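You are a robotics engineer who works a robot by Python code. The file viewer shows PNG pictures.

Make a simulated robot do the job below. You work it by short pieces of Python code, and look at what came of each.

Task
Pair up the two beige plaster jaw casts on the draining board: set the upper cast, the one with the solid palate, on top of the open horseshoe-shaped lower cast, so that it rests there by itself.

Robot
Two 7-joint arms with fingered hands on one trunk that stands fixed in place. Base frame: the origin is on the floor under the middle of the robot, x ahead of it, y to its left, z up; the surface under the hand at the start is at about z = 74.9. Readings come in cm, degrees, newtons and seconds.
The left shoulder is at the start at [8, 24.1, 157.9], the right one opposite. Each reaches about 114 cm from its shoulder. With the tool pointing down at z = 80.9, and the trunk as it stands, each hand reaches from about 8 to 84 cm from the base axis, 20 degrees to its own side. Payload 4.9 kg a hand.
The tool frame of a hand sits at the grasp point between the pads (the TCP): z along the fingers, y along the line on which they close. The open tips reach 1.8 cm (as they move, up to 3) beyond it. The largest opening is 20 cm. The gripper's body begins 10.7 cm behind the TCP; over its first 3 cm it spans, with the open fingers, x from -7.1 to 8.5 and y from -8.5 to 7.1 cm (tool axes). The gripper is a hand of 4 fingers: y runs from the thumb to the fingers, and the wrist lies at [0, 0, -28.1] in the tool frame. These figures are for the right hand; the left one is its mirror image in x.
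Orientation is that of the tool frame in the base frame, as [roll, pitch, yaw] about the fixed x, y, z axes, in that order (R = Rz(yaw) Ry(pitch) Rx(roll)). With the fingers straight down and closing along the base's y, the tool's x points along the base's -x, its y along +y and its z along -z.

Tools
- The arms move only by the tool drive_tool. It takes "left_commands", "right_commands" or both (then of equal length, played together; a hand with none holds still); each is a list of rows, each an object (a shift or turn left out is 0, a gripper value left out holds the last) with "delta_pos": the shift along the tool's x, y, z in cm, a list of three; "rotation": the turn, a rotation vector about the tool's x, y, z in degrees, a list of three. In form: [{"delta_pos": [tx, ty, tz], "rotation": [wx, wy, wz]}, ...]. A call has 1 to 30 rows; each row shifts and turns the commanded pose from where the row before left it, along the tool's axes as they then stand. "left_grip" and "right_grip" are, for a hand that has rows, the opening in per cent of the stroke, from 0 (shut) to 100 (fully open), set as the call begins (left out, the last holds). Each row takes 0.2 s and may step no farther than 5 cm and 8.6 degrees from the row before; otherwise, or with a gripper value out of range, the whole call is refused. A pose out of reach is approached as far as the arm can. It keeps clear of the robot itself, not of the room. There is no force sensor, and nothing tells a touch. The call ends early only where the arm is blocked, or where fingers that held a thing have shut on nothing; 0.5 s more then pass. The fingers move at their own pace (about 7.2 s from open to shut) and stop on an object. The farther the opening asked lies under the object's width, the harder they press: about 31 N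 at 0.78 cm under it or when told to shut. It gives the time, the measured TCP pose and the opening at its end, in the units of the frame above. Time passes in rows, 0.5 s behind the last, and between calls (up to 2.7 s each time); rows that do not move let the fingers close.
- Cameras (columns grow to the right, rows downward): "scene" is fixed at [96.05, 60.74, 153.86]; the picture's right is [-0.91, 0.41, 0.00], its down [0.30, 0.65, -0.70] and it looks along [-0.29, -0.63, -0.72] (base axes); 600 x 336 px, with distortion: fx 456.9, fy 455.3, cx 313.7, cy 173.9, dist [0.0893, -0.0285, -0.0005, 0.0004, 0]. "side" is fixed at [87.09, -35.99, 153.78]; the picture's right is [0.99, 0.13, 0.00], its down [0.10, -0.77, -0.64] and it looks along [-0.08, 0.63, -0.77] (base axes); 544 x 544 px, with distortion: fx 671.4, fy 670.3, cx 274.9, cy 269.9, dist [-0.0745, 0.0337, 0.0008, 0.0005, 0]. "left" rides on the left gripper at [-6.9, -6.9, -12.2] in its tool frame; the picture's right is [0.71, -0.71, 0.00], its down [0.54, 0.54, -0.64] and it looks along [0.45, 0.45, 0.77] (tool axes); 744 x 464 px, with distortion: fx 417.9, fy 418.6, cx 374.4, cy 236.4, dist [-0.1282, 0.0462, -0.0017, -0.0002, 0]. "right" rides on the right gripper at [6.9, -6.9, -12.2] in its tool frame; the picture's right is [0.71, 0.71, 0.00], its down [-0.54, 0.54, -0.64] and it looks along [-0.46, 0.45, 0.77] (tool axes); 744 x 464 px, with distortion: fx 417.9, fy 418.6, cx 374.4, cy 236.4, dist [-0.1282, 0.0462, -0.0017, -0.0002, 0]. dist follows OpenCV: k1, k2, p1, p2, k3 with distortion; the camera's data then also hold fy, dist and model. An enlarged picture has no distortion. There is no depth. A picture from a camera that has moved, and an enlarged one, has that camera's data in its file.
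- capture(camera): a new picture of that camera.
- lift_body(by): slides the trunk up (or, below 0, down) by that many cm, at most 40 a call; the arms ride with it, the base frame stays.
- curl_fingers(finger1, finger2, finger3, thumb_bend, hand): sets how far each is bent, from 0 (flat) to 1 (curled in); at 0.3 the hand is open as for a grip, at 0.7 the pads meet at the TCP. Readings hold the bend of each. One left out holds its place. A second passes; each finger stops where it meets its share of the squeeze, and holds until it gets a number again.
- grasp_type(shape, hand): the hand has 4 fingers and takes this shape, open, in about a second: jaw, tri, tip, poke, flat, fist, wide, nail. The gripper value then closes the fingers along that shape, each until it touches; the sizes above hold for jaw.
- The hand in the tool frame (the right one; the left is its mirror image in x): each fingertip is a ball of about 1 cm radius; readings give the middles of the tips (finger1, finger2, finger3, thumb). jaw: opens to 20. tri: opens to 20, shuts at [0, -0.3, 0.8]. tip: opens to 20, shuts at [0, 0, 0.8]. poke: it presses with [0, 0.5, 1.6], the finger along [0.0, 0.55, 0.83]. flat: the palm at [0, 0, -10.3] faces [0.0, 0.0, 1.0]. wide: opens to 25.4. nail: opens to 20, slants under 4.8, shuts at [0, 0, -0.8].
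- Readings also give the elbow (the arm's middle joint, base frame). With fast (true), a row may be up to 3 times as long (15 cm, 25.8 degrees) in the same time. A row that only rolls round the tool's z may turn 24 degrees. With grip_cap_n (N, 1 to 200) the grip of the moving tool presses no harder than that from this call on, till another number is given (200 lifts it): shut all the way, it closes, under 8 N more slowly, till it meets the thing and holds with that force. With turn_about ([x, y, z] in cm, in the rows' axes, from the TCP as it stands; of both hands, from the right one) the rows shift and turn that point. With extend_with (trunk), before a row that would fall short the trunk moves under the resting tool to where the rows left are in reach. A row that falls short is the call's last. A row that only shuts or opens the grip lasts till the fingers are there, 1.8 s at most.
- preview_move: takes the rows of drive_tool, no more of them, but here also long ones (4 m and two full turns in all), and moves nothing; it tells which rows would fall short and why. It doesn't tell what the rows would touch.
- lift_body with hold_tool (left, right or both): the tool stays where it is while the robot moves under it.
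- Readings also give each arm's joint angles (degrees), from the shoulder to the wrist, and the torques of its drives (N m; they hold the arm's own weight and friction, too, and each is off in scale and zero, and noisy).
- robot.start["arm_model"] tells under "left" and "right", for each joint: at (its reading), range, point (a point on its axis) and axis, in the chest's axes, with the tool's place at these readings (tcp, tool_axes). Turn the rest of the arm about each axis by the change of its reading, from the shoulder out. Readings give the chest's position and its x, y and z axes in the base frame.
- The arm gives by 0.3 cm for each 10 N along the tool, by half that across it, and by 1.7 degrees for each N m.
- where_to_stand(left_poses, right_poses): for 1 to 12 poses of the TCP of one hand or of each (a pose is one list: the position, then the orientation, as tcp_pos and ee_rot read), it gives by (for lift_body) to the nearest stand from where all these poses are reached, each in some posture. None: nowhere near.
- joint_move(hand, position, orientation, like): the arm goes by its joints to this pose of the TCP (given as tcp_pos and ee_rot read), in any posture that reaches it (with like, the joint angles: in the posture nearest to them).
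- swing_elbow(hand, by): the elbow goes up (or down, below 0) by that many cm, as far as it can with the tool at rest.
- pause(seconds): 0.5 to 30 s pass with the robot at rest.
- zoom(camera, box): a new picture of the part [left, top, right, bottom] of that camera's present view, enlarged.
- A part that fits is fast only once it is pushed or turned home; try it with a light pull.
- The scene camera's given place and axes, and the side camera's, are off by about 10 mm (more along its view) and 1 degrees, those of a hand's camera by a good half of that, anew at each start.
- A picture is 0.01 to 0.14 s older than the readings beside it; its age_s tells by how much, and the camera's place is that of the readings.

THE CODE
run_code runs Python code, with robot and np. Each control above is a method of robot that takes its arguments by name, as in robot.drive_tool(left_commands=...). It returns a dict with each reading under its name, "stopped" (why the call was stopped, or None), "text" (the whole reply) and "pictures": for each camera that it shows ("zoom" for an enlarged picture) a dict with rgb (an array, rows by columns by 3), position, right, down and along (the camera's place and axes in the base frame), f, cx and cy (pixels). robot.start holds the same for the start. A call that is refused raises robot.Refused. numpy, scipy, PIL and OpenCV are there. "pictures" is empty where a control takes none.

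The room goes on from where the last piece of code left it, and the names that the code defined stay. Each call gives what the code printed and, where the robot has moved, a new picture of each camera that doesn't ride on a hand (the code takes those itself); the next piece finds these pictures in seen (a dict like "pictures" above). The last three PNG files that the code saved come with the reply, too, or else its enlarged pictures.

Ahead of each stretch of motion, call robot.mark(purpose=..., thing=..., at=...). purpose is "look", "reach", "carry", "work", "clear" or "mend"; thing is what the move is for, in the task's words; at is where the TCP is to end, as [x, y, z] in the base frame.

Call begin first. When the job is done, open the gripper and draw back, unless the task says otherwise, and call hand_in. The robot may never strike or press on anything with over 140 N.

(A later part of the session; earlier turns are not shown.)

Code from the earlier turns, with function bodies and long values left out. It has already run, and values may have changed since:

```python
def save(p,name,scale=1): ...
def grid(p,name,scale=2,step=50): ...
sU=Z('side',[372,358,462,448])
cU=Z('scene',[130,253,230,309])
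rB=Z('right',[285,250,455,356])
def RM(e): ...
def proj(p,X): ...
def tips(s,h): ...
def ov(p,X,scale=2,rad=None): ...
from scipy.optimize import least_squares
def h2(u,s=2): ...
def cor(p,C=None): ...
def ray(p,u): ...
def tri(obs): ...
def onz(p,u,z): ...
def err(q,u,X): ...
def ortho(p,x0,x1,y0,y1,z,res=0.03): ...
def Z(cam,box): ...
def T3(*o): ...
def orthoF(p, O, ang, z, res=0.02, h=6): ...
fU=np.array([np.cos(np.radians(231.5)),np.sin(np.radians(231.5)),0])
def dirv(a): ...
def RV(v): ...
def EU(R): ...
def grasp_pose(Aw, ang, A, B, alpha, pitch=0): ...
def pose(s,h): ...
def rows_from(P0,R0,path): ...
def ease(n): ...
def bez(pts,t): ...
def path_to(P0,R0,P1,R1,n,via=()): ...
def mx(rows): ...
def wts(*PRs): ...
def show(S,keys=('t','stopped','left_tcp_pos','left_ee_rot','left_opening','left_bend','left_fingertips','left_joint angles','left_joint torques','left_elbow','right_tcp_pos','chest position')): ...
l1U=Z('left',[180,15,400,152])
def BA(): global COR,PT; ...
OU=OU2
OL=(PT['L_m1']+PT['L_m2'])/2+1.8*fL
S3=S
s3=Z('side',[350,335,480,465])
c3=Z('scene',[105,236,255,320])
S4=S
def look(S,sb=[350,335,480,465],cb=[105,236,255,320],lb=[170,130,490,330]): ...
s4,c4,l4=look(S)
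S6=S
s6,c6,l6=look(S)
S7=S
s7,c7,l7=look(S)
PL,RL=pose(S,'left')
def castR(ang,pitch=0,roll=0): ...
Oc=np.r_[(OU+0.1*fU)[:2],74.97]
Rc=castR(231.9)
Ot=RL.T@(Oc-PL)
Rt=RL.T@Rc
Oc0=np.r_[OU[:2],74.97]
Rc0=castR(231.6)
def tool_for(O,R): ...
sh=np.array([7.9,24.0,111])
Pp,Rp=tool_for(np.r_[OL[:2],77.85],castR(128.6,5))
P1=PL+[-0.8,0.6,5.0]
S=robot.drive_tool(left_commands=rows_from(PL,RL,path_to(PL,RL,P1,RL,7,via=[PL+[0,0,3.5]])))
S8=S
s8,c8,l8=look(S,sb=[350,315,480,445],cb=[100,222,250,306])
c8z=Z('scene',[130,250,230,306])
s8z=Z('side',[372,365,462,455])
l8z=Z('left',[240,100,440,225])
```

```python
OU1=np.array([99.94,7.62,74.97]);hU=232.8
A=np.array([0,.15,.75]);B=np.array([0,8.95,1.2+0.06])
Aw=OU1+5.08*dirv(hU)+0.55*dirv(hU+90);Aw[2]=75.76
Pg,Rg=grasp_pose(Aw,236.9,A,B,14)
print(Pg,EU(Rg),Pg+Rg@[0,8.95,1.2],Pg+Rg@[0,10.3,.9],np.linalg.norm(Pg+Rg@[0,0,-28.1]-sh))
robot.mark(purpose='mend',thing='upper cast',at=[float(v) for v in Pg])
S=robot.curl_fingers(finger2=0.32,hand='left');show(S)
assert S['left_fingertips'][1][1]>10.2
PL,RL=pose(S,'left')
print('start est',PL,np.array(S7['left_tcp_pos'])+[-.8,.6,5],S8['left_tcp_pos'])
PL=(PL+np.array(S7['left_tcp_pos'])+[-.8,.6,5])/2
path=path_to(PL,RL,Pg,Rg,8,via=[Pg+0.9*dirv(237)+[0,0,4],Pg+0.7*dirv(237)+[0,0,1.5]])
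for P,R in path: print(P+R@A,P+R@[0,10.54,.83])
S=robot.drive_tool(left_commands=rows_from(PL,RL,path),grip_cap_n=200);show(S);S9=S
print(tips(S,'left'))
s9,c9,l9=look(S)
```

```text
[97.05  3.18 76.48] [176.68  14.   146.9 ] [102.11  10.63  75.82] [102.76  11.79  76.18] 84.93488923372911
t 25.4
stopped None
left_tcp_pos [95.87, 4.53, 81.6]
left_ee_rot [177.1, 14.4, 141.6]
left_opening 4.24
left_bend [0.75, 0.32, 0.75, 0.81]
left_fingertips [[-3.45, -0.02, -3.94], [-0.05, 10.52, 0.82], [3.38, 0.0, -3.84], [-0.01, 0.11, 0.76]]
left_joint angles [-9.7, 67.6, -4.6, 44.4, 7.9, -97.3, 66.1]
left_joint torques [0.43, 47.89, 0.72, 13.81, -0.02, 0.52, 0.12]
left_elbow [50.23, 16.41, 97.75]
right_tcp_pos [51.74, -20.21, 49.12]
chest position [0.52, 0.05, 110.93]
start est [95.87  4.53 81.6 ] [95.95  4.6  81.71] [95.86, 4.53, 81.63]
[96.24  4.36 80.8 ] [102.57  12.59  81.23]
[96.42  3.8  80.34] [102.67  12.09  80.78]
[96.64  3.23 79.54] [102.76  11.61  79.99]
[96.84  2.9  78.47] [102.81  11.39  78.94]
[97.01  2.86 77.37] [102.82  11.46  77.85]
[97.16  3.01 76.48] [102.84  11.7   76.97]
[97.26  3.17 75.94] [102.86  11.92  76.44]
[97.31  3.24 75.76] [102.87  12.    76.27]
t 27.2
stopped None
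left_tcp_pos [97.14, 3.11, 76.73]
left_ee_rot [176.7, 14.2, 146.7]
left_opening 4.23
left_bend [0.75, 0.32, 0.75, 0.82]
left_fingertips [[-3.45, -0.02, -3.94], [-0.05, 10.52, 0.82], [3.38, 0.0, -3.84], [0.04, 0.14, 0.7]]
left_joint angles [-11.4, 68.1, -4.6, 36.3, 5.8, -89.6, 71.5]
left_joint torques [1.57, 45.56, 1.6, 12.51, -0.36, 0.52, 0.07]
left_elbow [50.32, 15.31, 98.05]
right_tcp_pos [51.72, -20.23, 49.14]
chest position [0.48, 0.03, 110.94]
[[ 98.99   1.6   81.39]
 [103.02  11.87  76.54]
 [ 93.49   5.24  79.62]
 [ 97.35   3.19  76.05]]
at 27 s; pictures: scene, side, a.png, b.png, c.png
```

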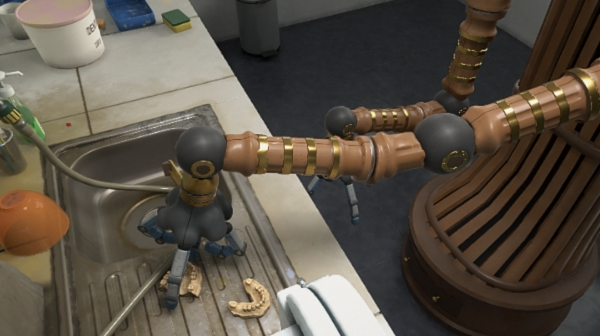

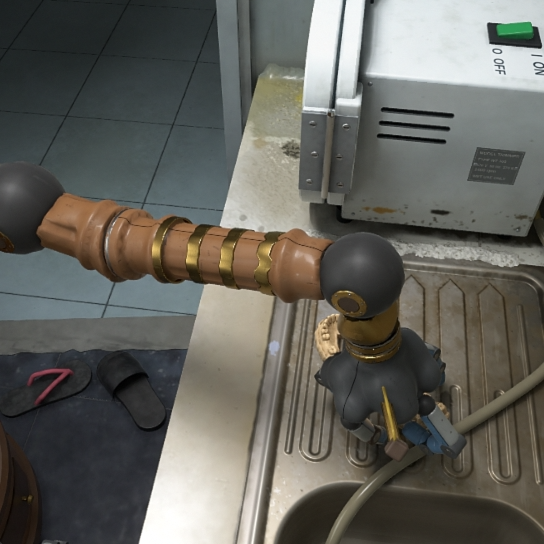

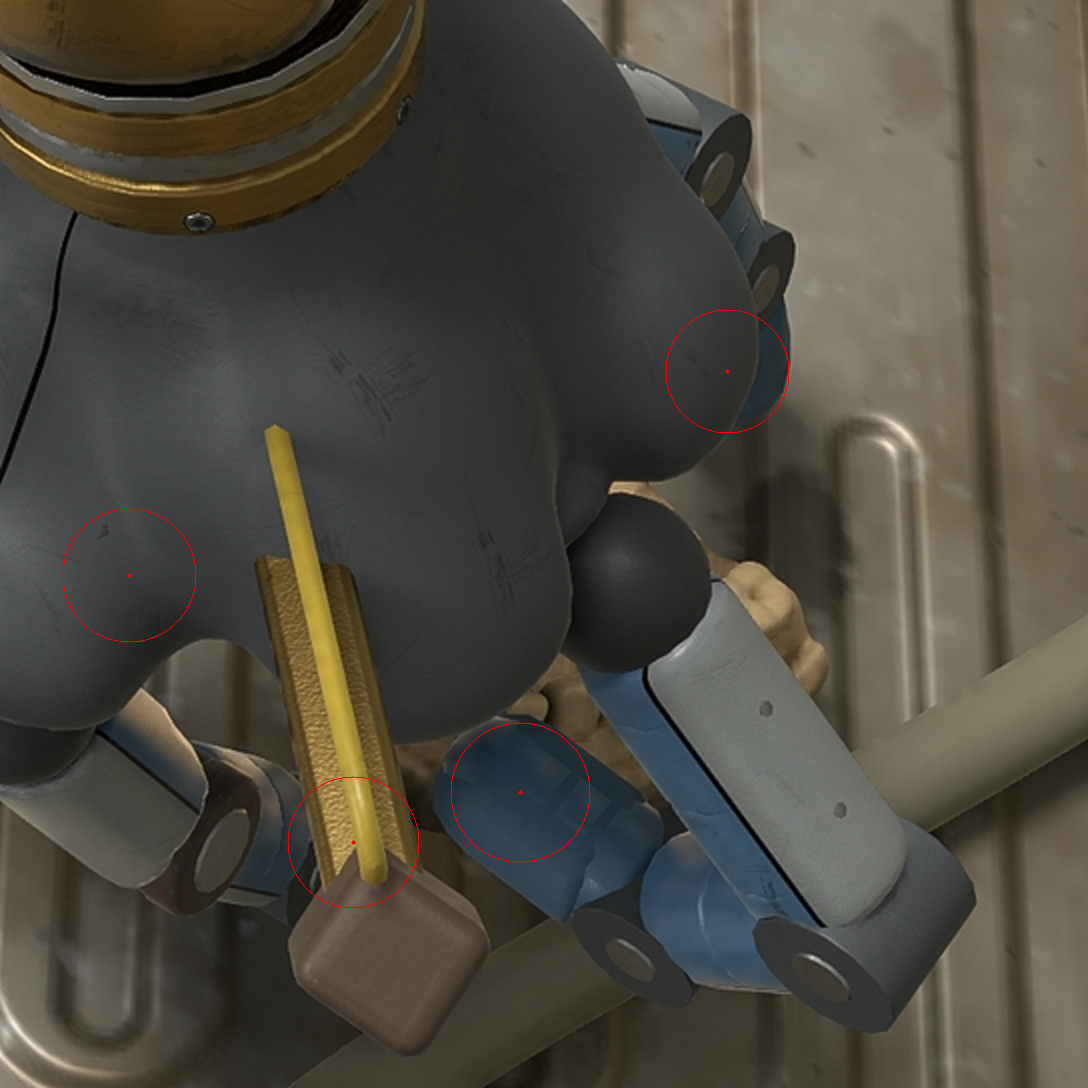

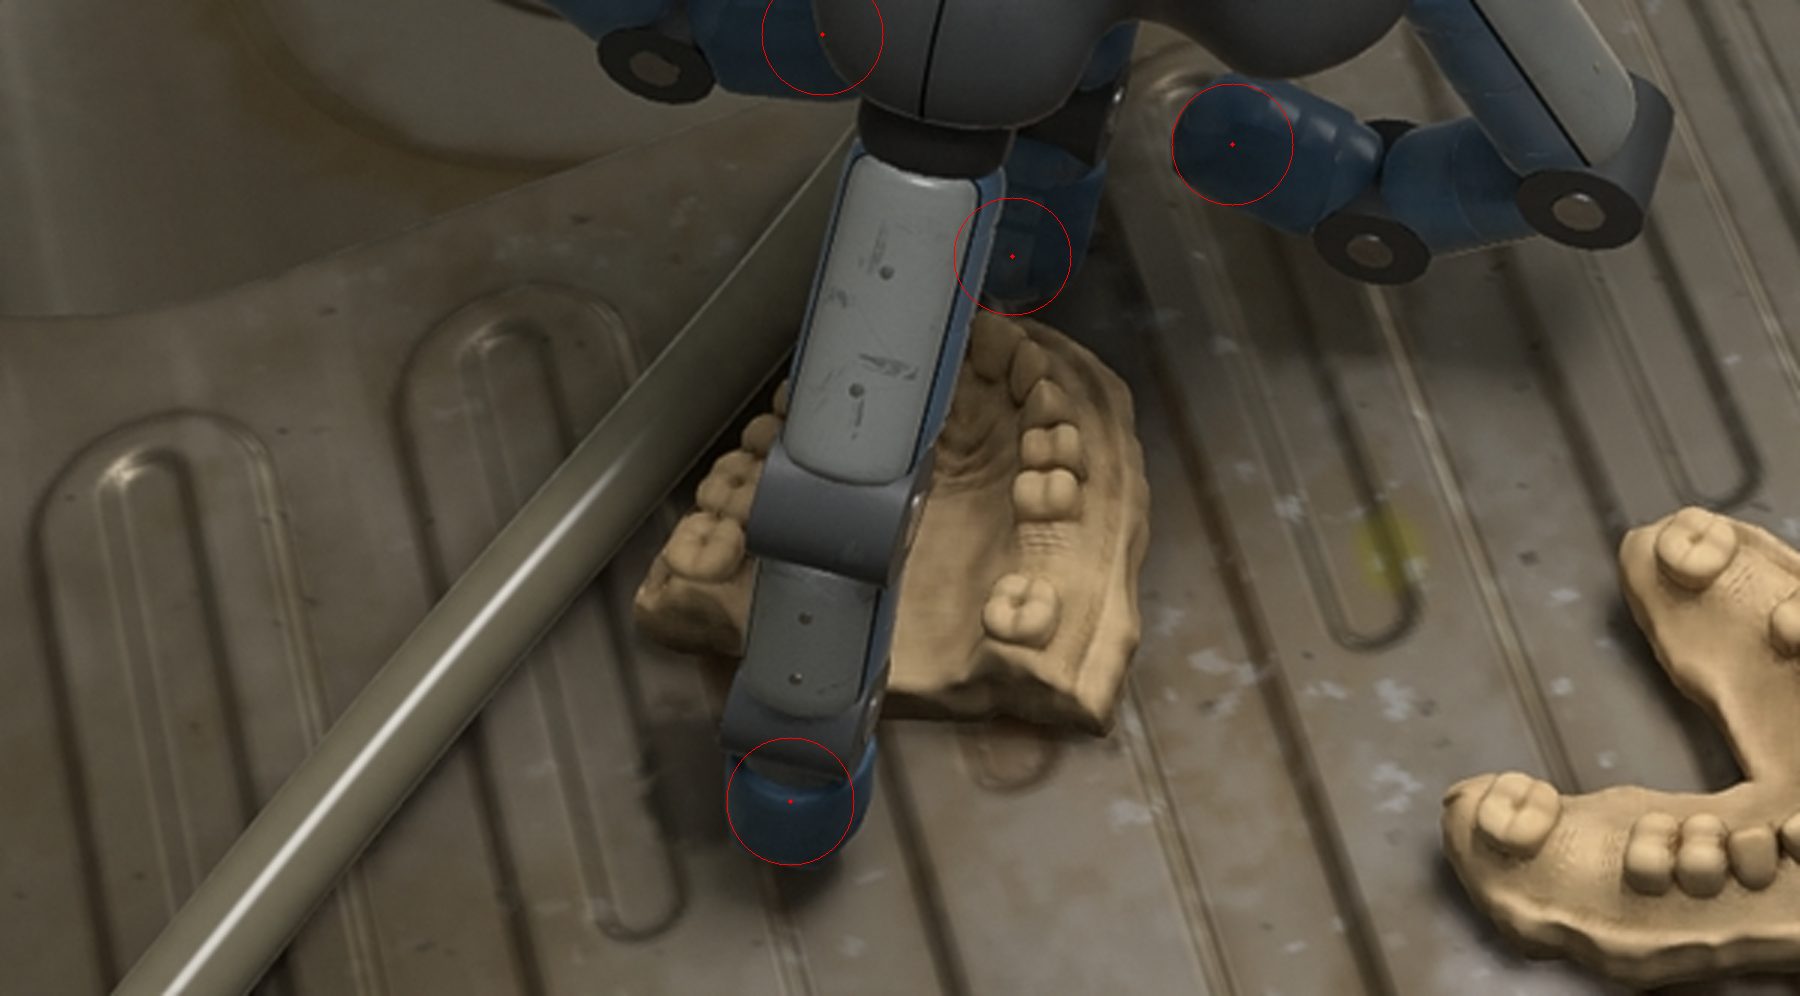

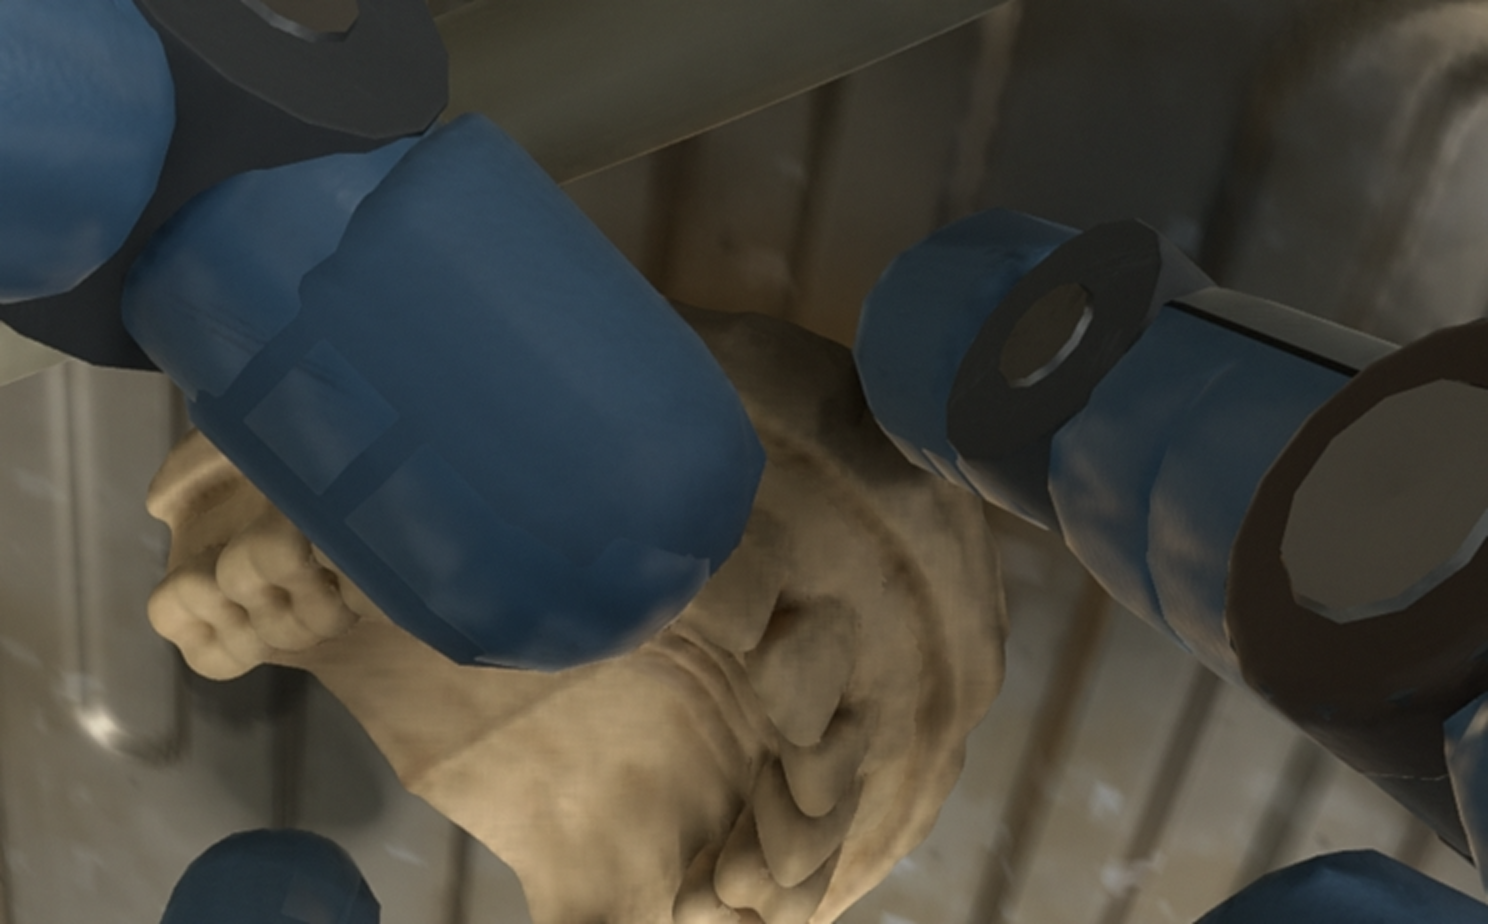

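```python
ST=[S3,S4,S6,S7,S8,S9];SP=[s3,s4,s6,s7,s8,s9];CP=[c3,c4,c6,c7,c8,c9]
FE=[(CP,3,[(1588,207),(1588,306),(1587,310),(1593,295),(1672,292),(1580,210)],[9.2,1.1,-5.3]),
(CP,3,[(1385,224),(1386,321),(1384,324),(1388,315),(1458,317),(1369,249)],[5.8,1.1,-2.8]),
(SP,2,[(769,882),(768,922),(770,918),(762,930),(773,884),(821,978)],[-9.2,-1.1,-5.3]),
(SP,2,[(582,865),(587,903),(589,899),(585,905),(586,870),(631,960)],[-5.8,-1.1,-2.8]),
(SP,2,[(801,706),(801,750),(801,749),(789,764),(801,705),(840,810)],[-8.8,0,-7.8])]
def f(x):
    d=x[:18].reshape(6,3);F=x[18:].reshape(-1,3);R=list(d.ravel()/.1)
    for j,(PP,sc,us,F0) in enumerate(FE):
        R+=list((F[j]-F0)/.5)
        for i,s in enumerate(ST):
            P,Rm=pose(s,'left');R+=list(err(cor(PP[i]),h2(us[i],sc),P+d[i]+Rm@F[j])/.025)
    return np.array(R)
sol=least_squares(f,np.r_[np.zeros(18),np.ravel([e[3] for e in FE])]);print(sol.cost)
for s,d in zip(ST,sol.x[:18].reshape(6,3)): print(d,np.array(s['left_tcp_pos'])+d,(tips(s,'left')+d)[[1,3]].ravel())
print(sol.x[18:].reshape(-1,3))
```

```text
10.321432537350876
[-0.01 -0.03 -0.07] [96.28  3.52 78.71] [102.99  11.66  77.98  96.51   3.49  77.98]
[0.02 0.07 0.06] [96.69  3.91 76.79] [103.42  12.03  76.06  96.91   3.88  76.05]
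[-0.    0.01  0.07] [96.76  4.02 76.77] [102.78  11.13  75.81  96.99   4.    76.04]
[-0.02  0.    0.06] [96.73  4.   76.77] [102.41  10.9   76.11  96.98   4.    76.04]
[ 0.09  0.   -0.02] [95.95  4.53 81.61] [101.4   11.03  80.78  96.2    4.53  80.88]
[-0.1  -0.05 -0.  ] [97.04  3.06 76.73] [102.92  11.82  76.54  97.25   3.13  76.05]
[[ 9.11  1.14 -5.96]
 [ 5.93  0.97 -3.18]
 [-9.03 -1.05 -5.8 ]
 [-5.92 -1.01 -3.26]
 [-8.8  -0.   -8.25]]
at 27 s; pictures: none, as the robot has not moved
```

```python
S=robot.drive_tool(left_commands=[{'rotation':[0.9,0,0]}])
S=robot.curl_fingers(finger2=0.55,hand='left');show(S)
S=robot.pause(seconds=1.2);show(S);S10=S
print(tips(S,'left'))
s10,c10,l10=look(S)
```

```text
t 28.7
stopped None
left_tcp_pos [97.17, 3.1, 76.74]
left_ee_rot [177.6, 14.0, 147.0]
left_opening 4.28
left_bend [0.75, 0.4, 0.75, 0.82]
left_fingertips [[-3.45, -0.02, -3.94], [0.05, 8.31, 1.19], [3.38, 0.0, -3.84], [0.04, -0.07, 0.75]]
left_joint angles [-11.3, 69.3, -4.2, 33.9, 6.3, -88.9, 71.2]
left_joint torques [-1.56, 42.03, 0.69, 10.33, 0.48, -0.46, 0.11]
left_elbow [50.27, 15.42, 99.16]
right_tcp_pos [51.75, -20.18, 49.13]
chest position [0.48, 0.06, 110.94]
t 29.9
stopped None
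left_tcp_pos [97.16, 3.1, 76.76]
left_ee_rot [177.6, 14.0, 147.0]
left_opening 4.29
left_bend [0.75, 0.4, 0.75, 0.82]
left_fingertips [[-3.45, -0.02, -3.94], [0.13, 8.3, 1.21], [3.38, 0.0, -3.84], [0.04, -0.07, 0.75]]
left_joint angles [-11.3, 69.3, -4.2, 33.9, 6.2, -88.9, 71.2]
left_joint torques [-2.44, 41.57, 1.26, 10.15, 0.56, -0.3, 0.12]
left_elbow [50.27, 15.42, 99.16]
right_tcp_pos [51.74, -20.2, 49.13]
chest position [0.46, 0.06, 110.94]
[[ 99.07   1.64  81.41]
 [101.77  10.05  75.89]
 [ 93.54   5.26  79.66]
 [ 97.26   2.99  76.02]]
at 30 s; pictures: scene, side, a.png, b.png, c.png
```

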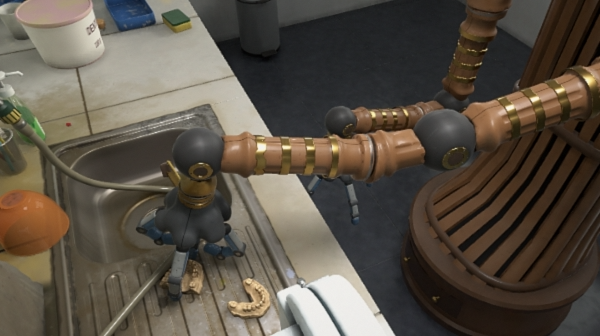

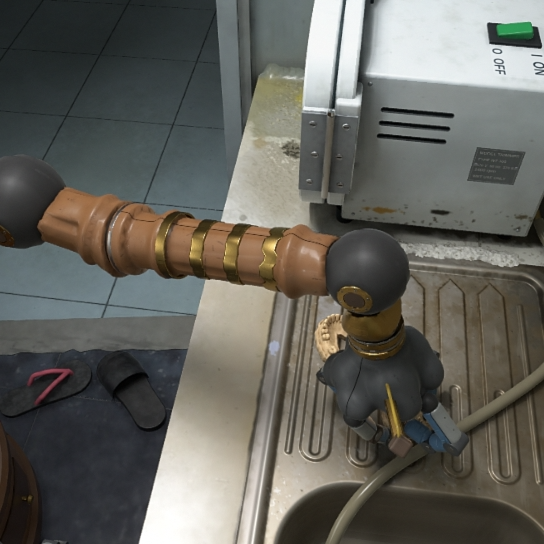

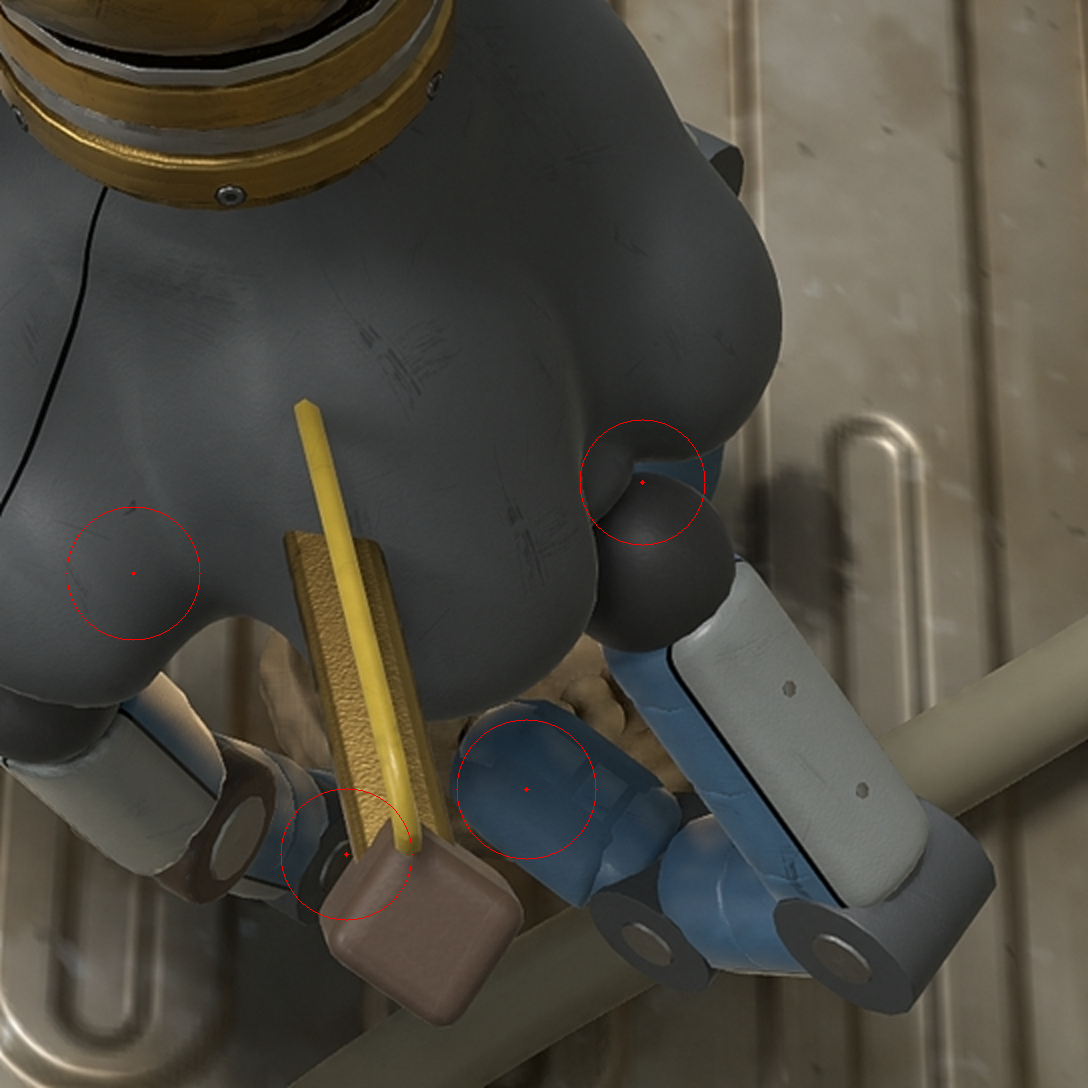

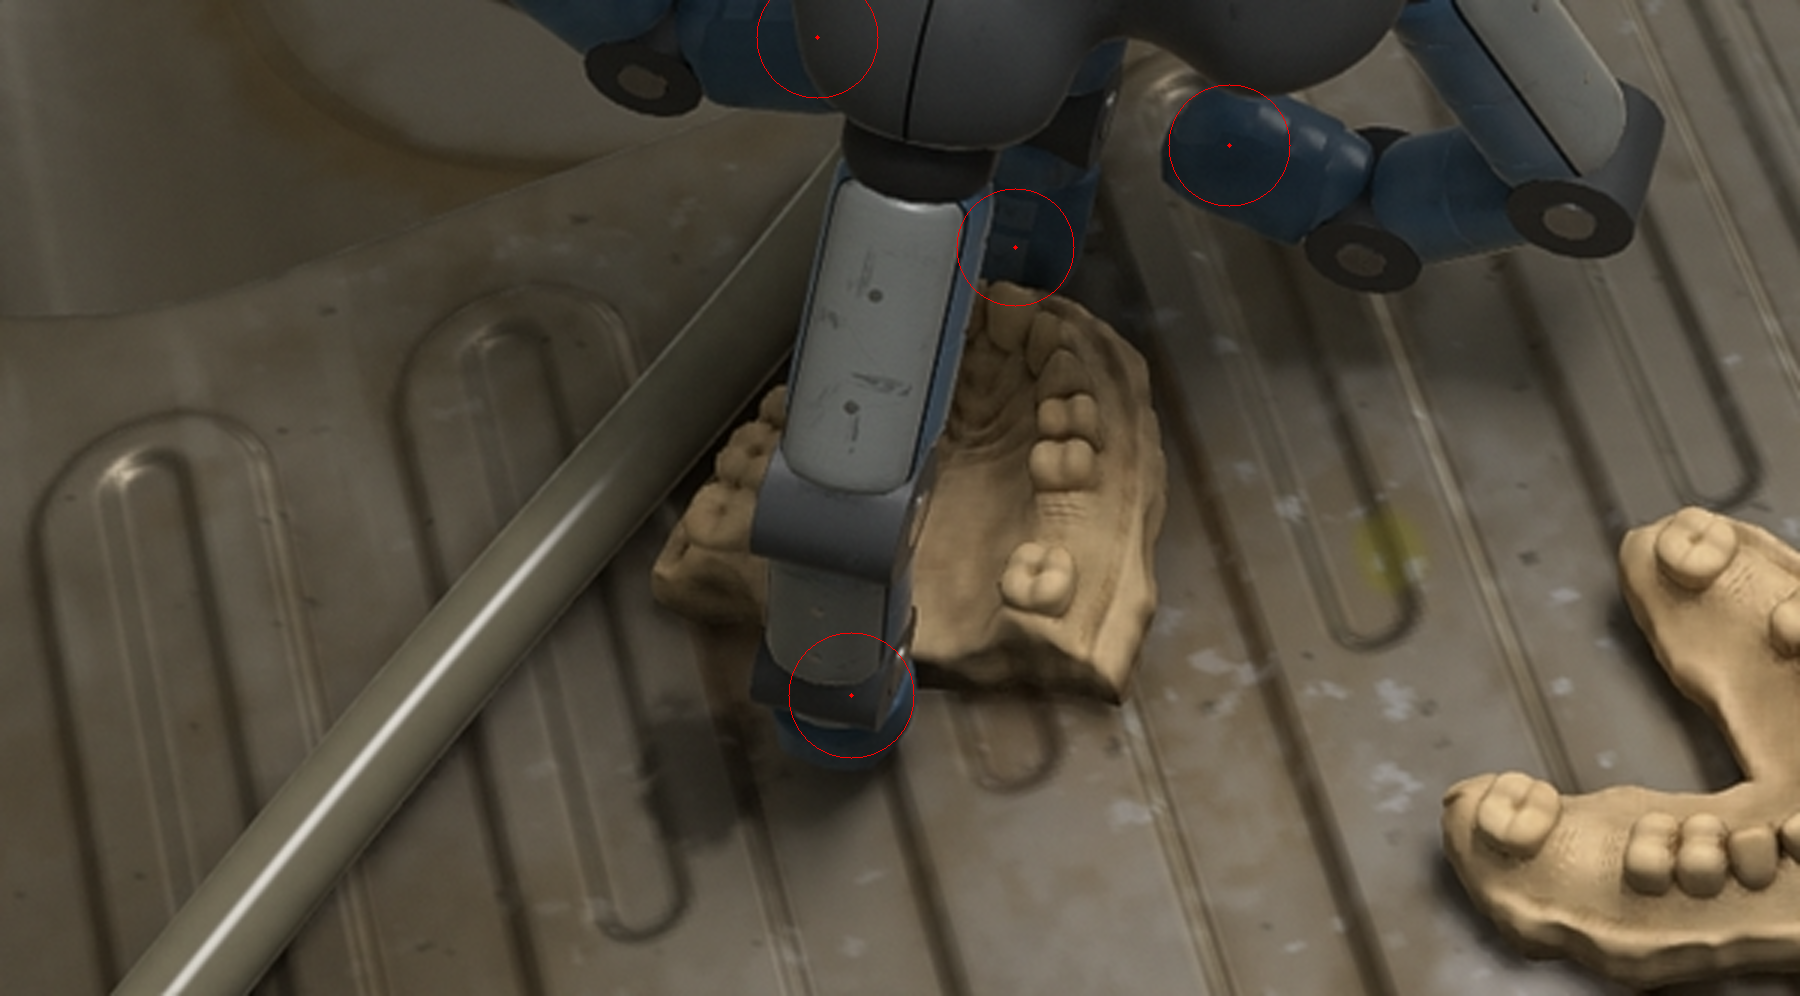

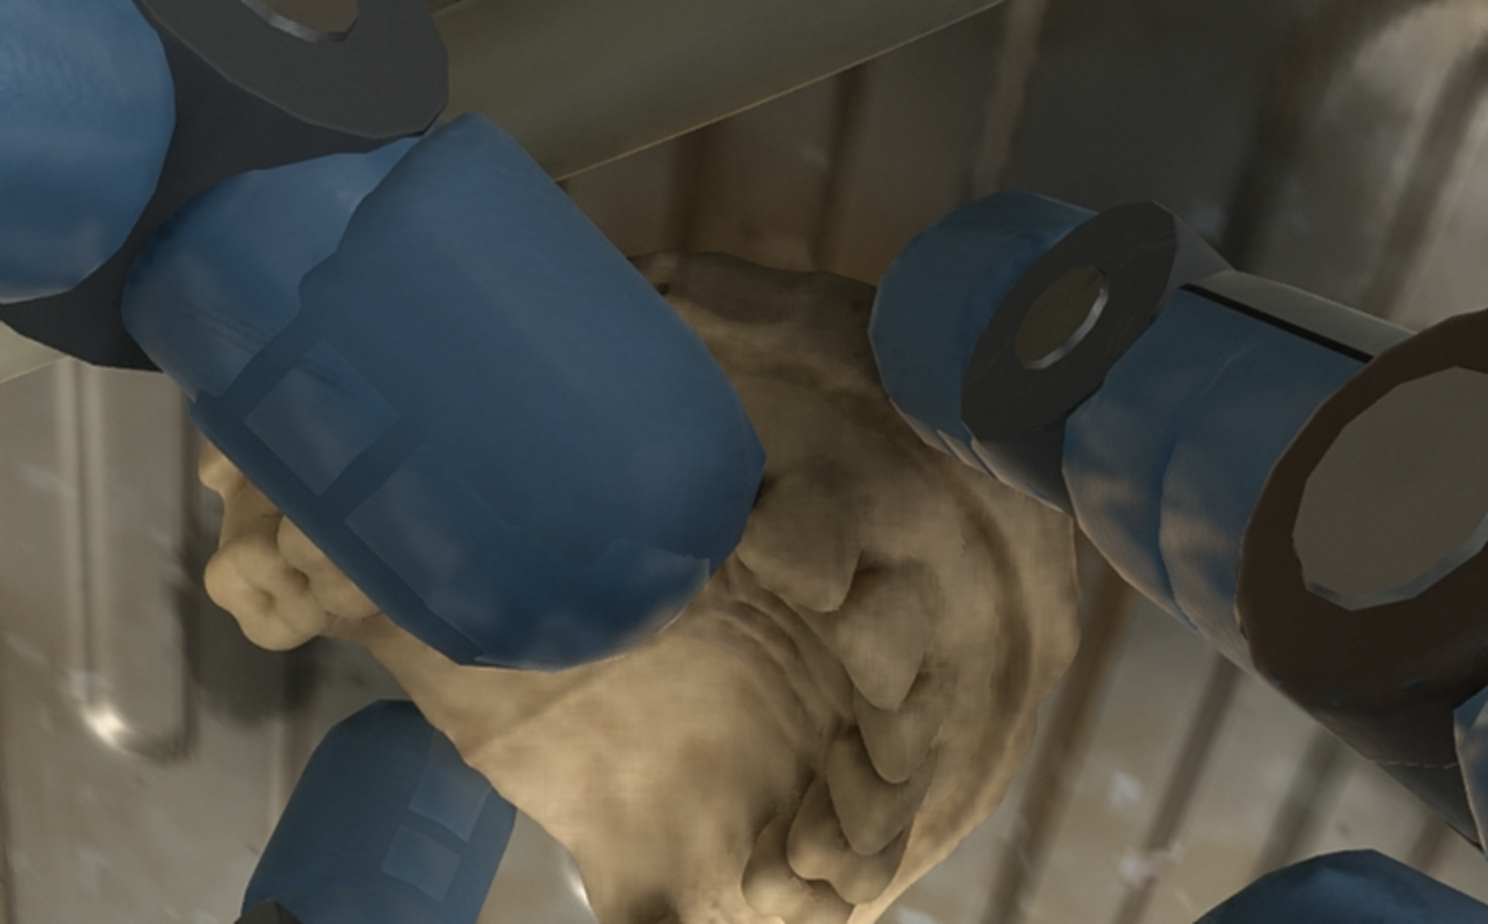

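```python
PL,RL=pose(S,'left')
robot.mark(purpose='carry',thing='upper cast',at=[float(v) for v in Pp])
zs=[0.12,0.25,0.4,0.6,0.9,1.3,1.8,2.3,2.6]
S=robot.drive_tool(left_commands=rows_from(PL,RL,[(PL+[0,0,z],RL) for z in zs]));show(S);S11=S
print(tips(S,'left'))
s11,c11,l11=look(S,cb=[105,228,255,312])
```

```text
t 32.0
stopped None
left_tcp_pos [97.08, 3.19, 79.01]
left_ee_rot [177.6, 13.8, 147.0]
left_opening 4.52
left_bend [0.75, 0.42, 0.75, 0.8]
left_fingertips [[-3.45, -0.02, -3.94], [0.08, 7.78, 1.35], [3.38, 0.0, -3.84], [0.05, -0.57, 1.09]]
left_joint angles [-11.2, 70.1, -4.0, 35.6, 6.3, -91.6, 71.3]
left_joint torques [0.01, 49.6, 1.58, 13.87, -0.02, 0.69, 0.07]
left_elbow [50.44, 15.2, 99.41]
right_tcp_pos [51.74, -20.22, 49.12]
chest position [0.53, 0.04, 110.93]
[[ 99.     1.72  83.66]
 [101.48   9.67  78.  ]
 [ 93.47   5.34  81.93]
 [ 96.98   2.63  77.92]]
at 32 s; pictures: scene, side, a.png, b.png, c.png
```

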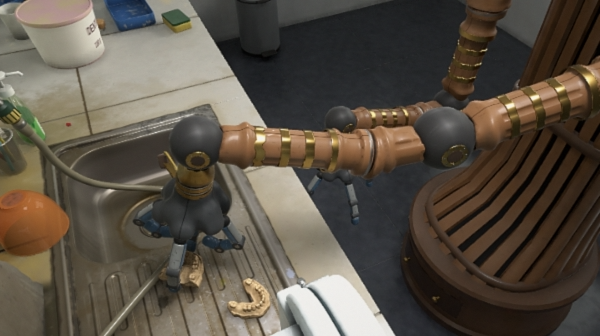

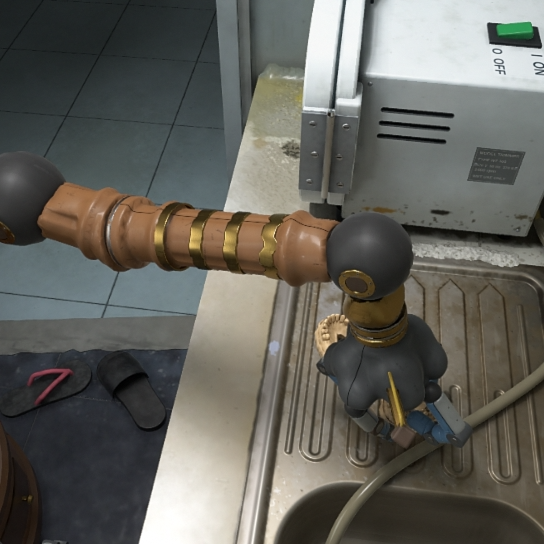

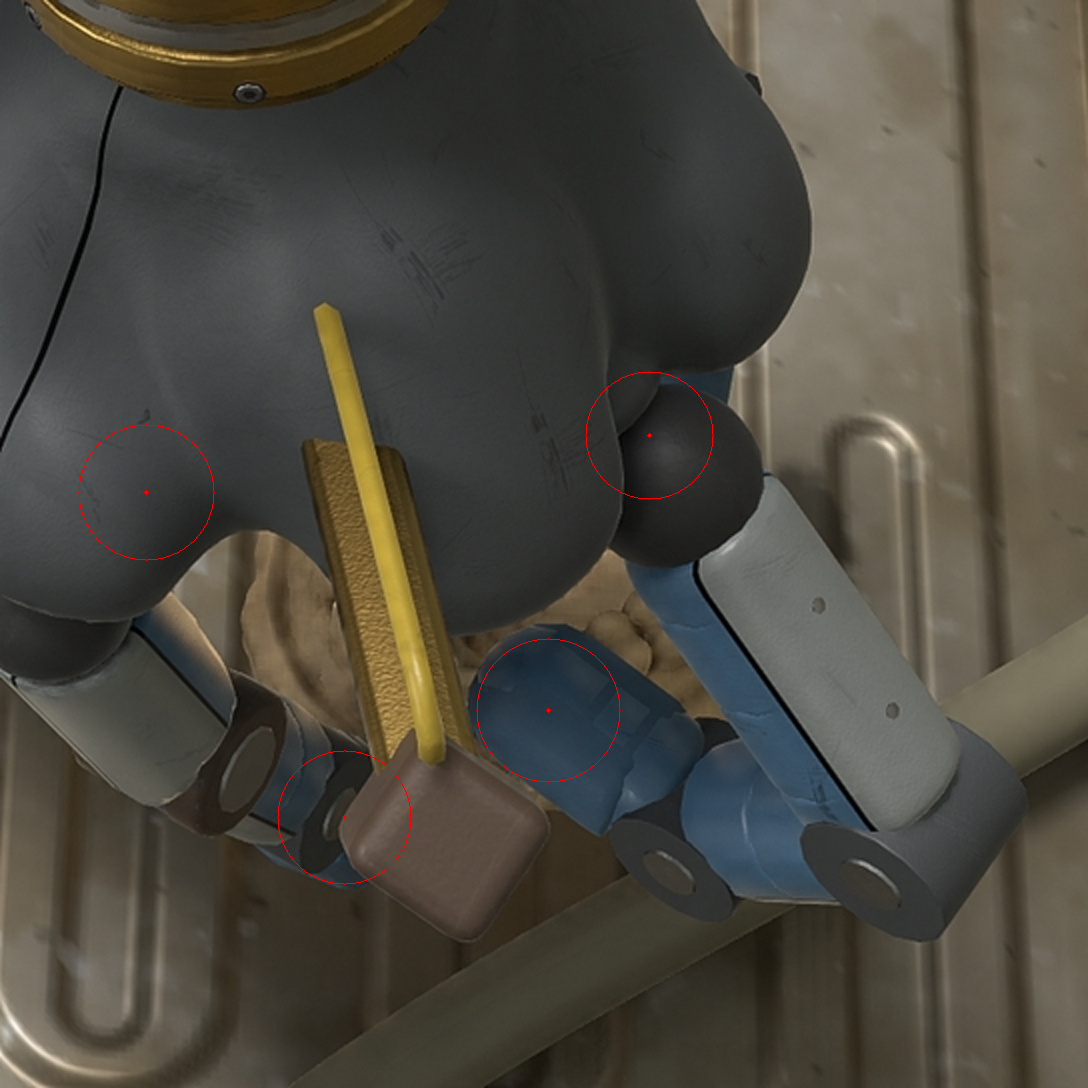

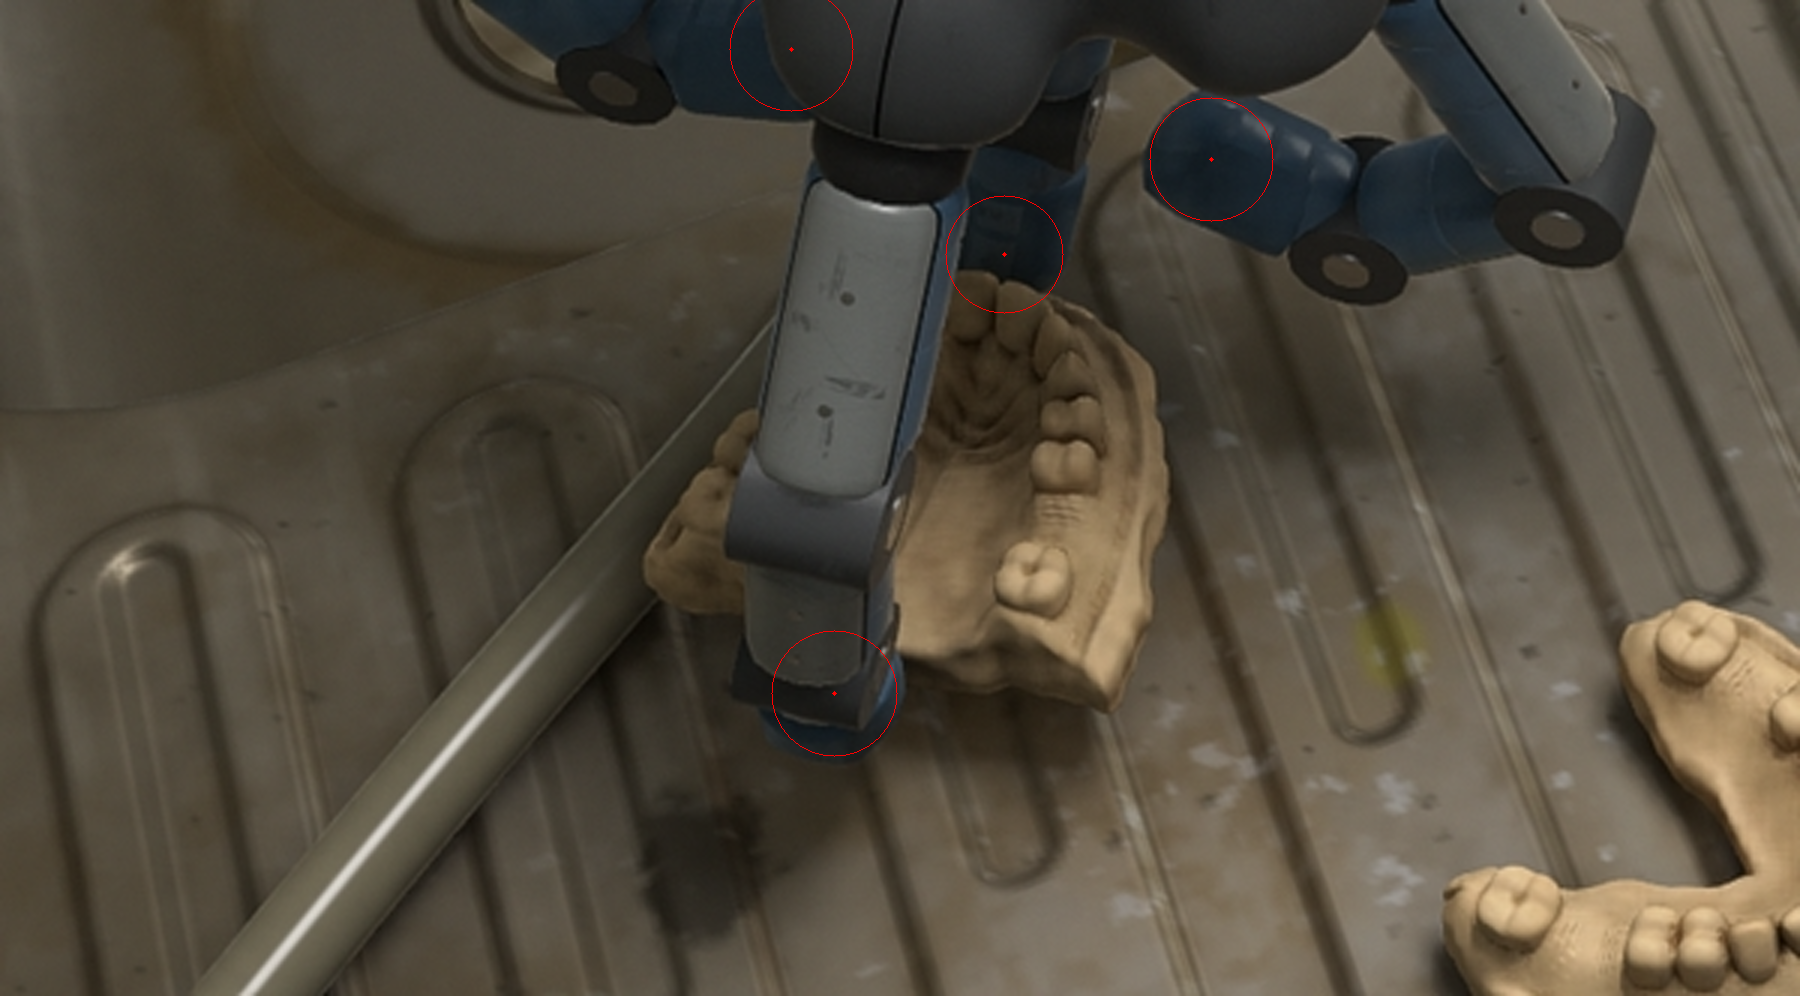

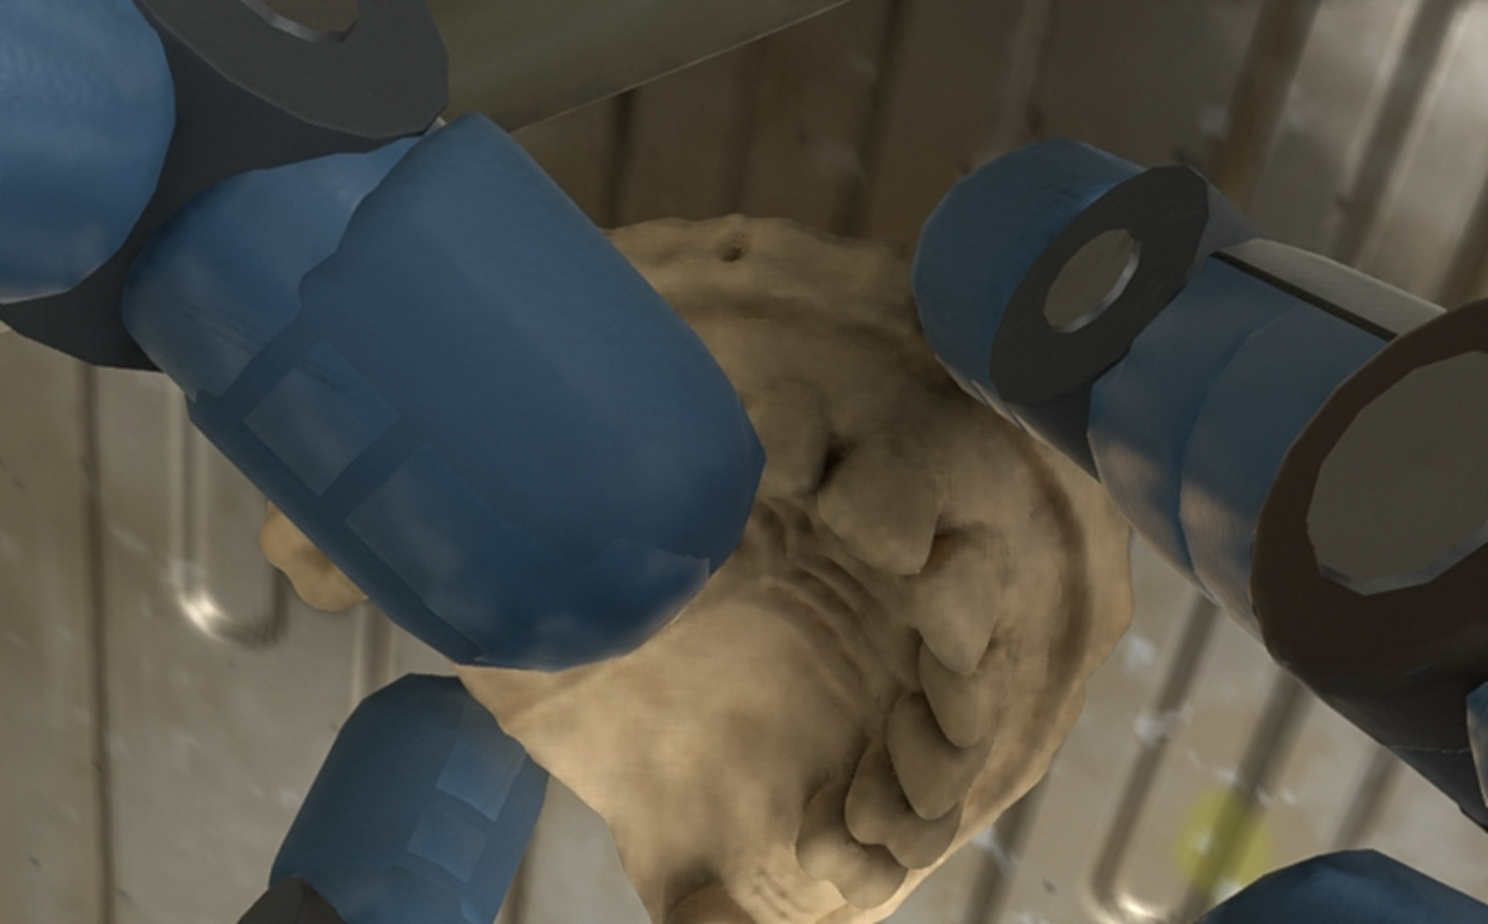

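```python
c11z=Z('scene',[132,240,232,296]); l11z=Z('left',[210,160,560,378])
grid(c11z,'a.png');grid(l11z,'b.png')
l11f=robot.capture(camera='left')['pictures']['left'];l11f['cam']='left';grid(l11f,'c.png')
EX={'pmA2':T3((sU,(353,372)),(cU,(744,305)),(l1U,(760,655))),'pmA1':T3((sU,(325,420)),(cU,(750,258)),(l1U,(785,603))),'hole':T3((sU,(568,879)),(l1U,(612,138)),(rB,(193,352)))}
print(EX)
```

```text
{'pmA2': (array([98.13,  9.16, 77.61]), [0.02, 0.01, 0.02]), 'pmA1': (array([97.81,  8.46, 77.73]), [0.03, 0.01, 0.03]), 'hole': (array([100.76,   4.49,  75.59]), [0.08, 0.05, 0.06])}
at 32 s; pictures: a.png, b.png, c.png
```

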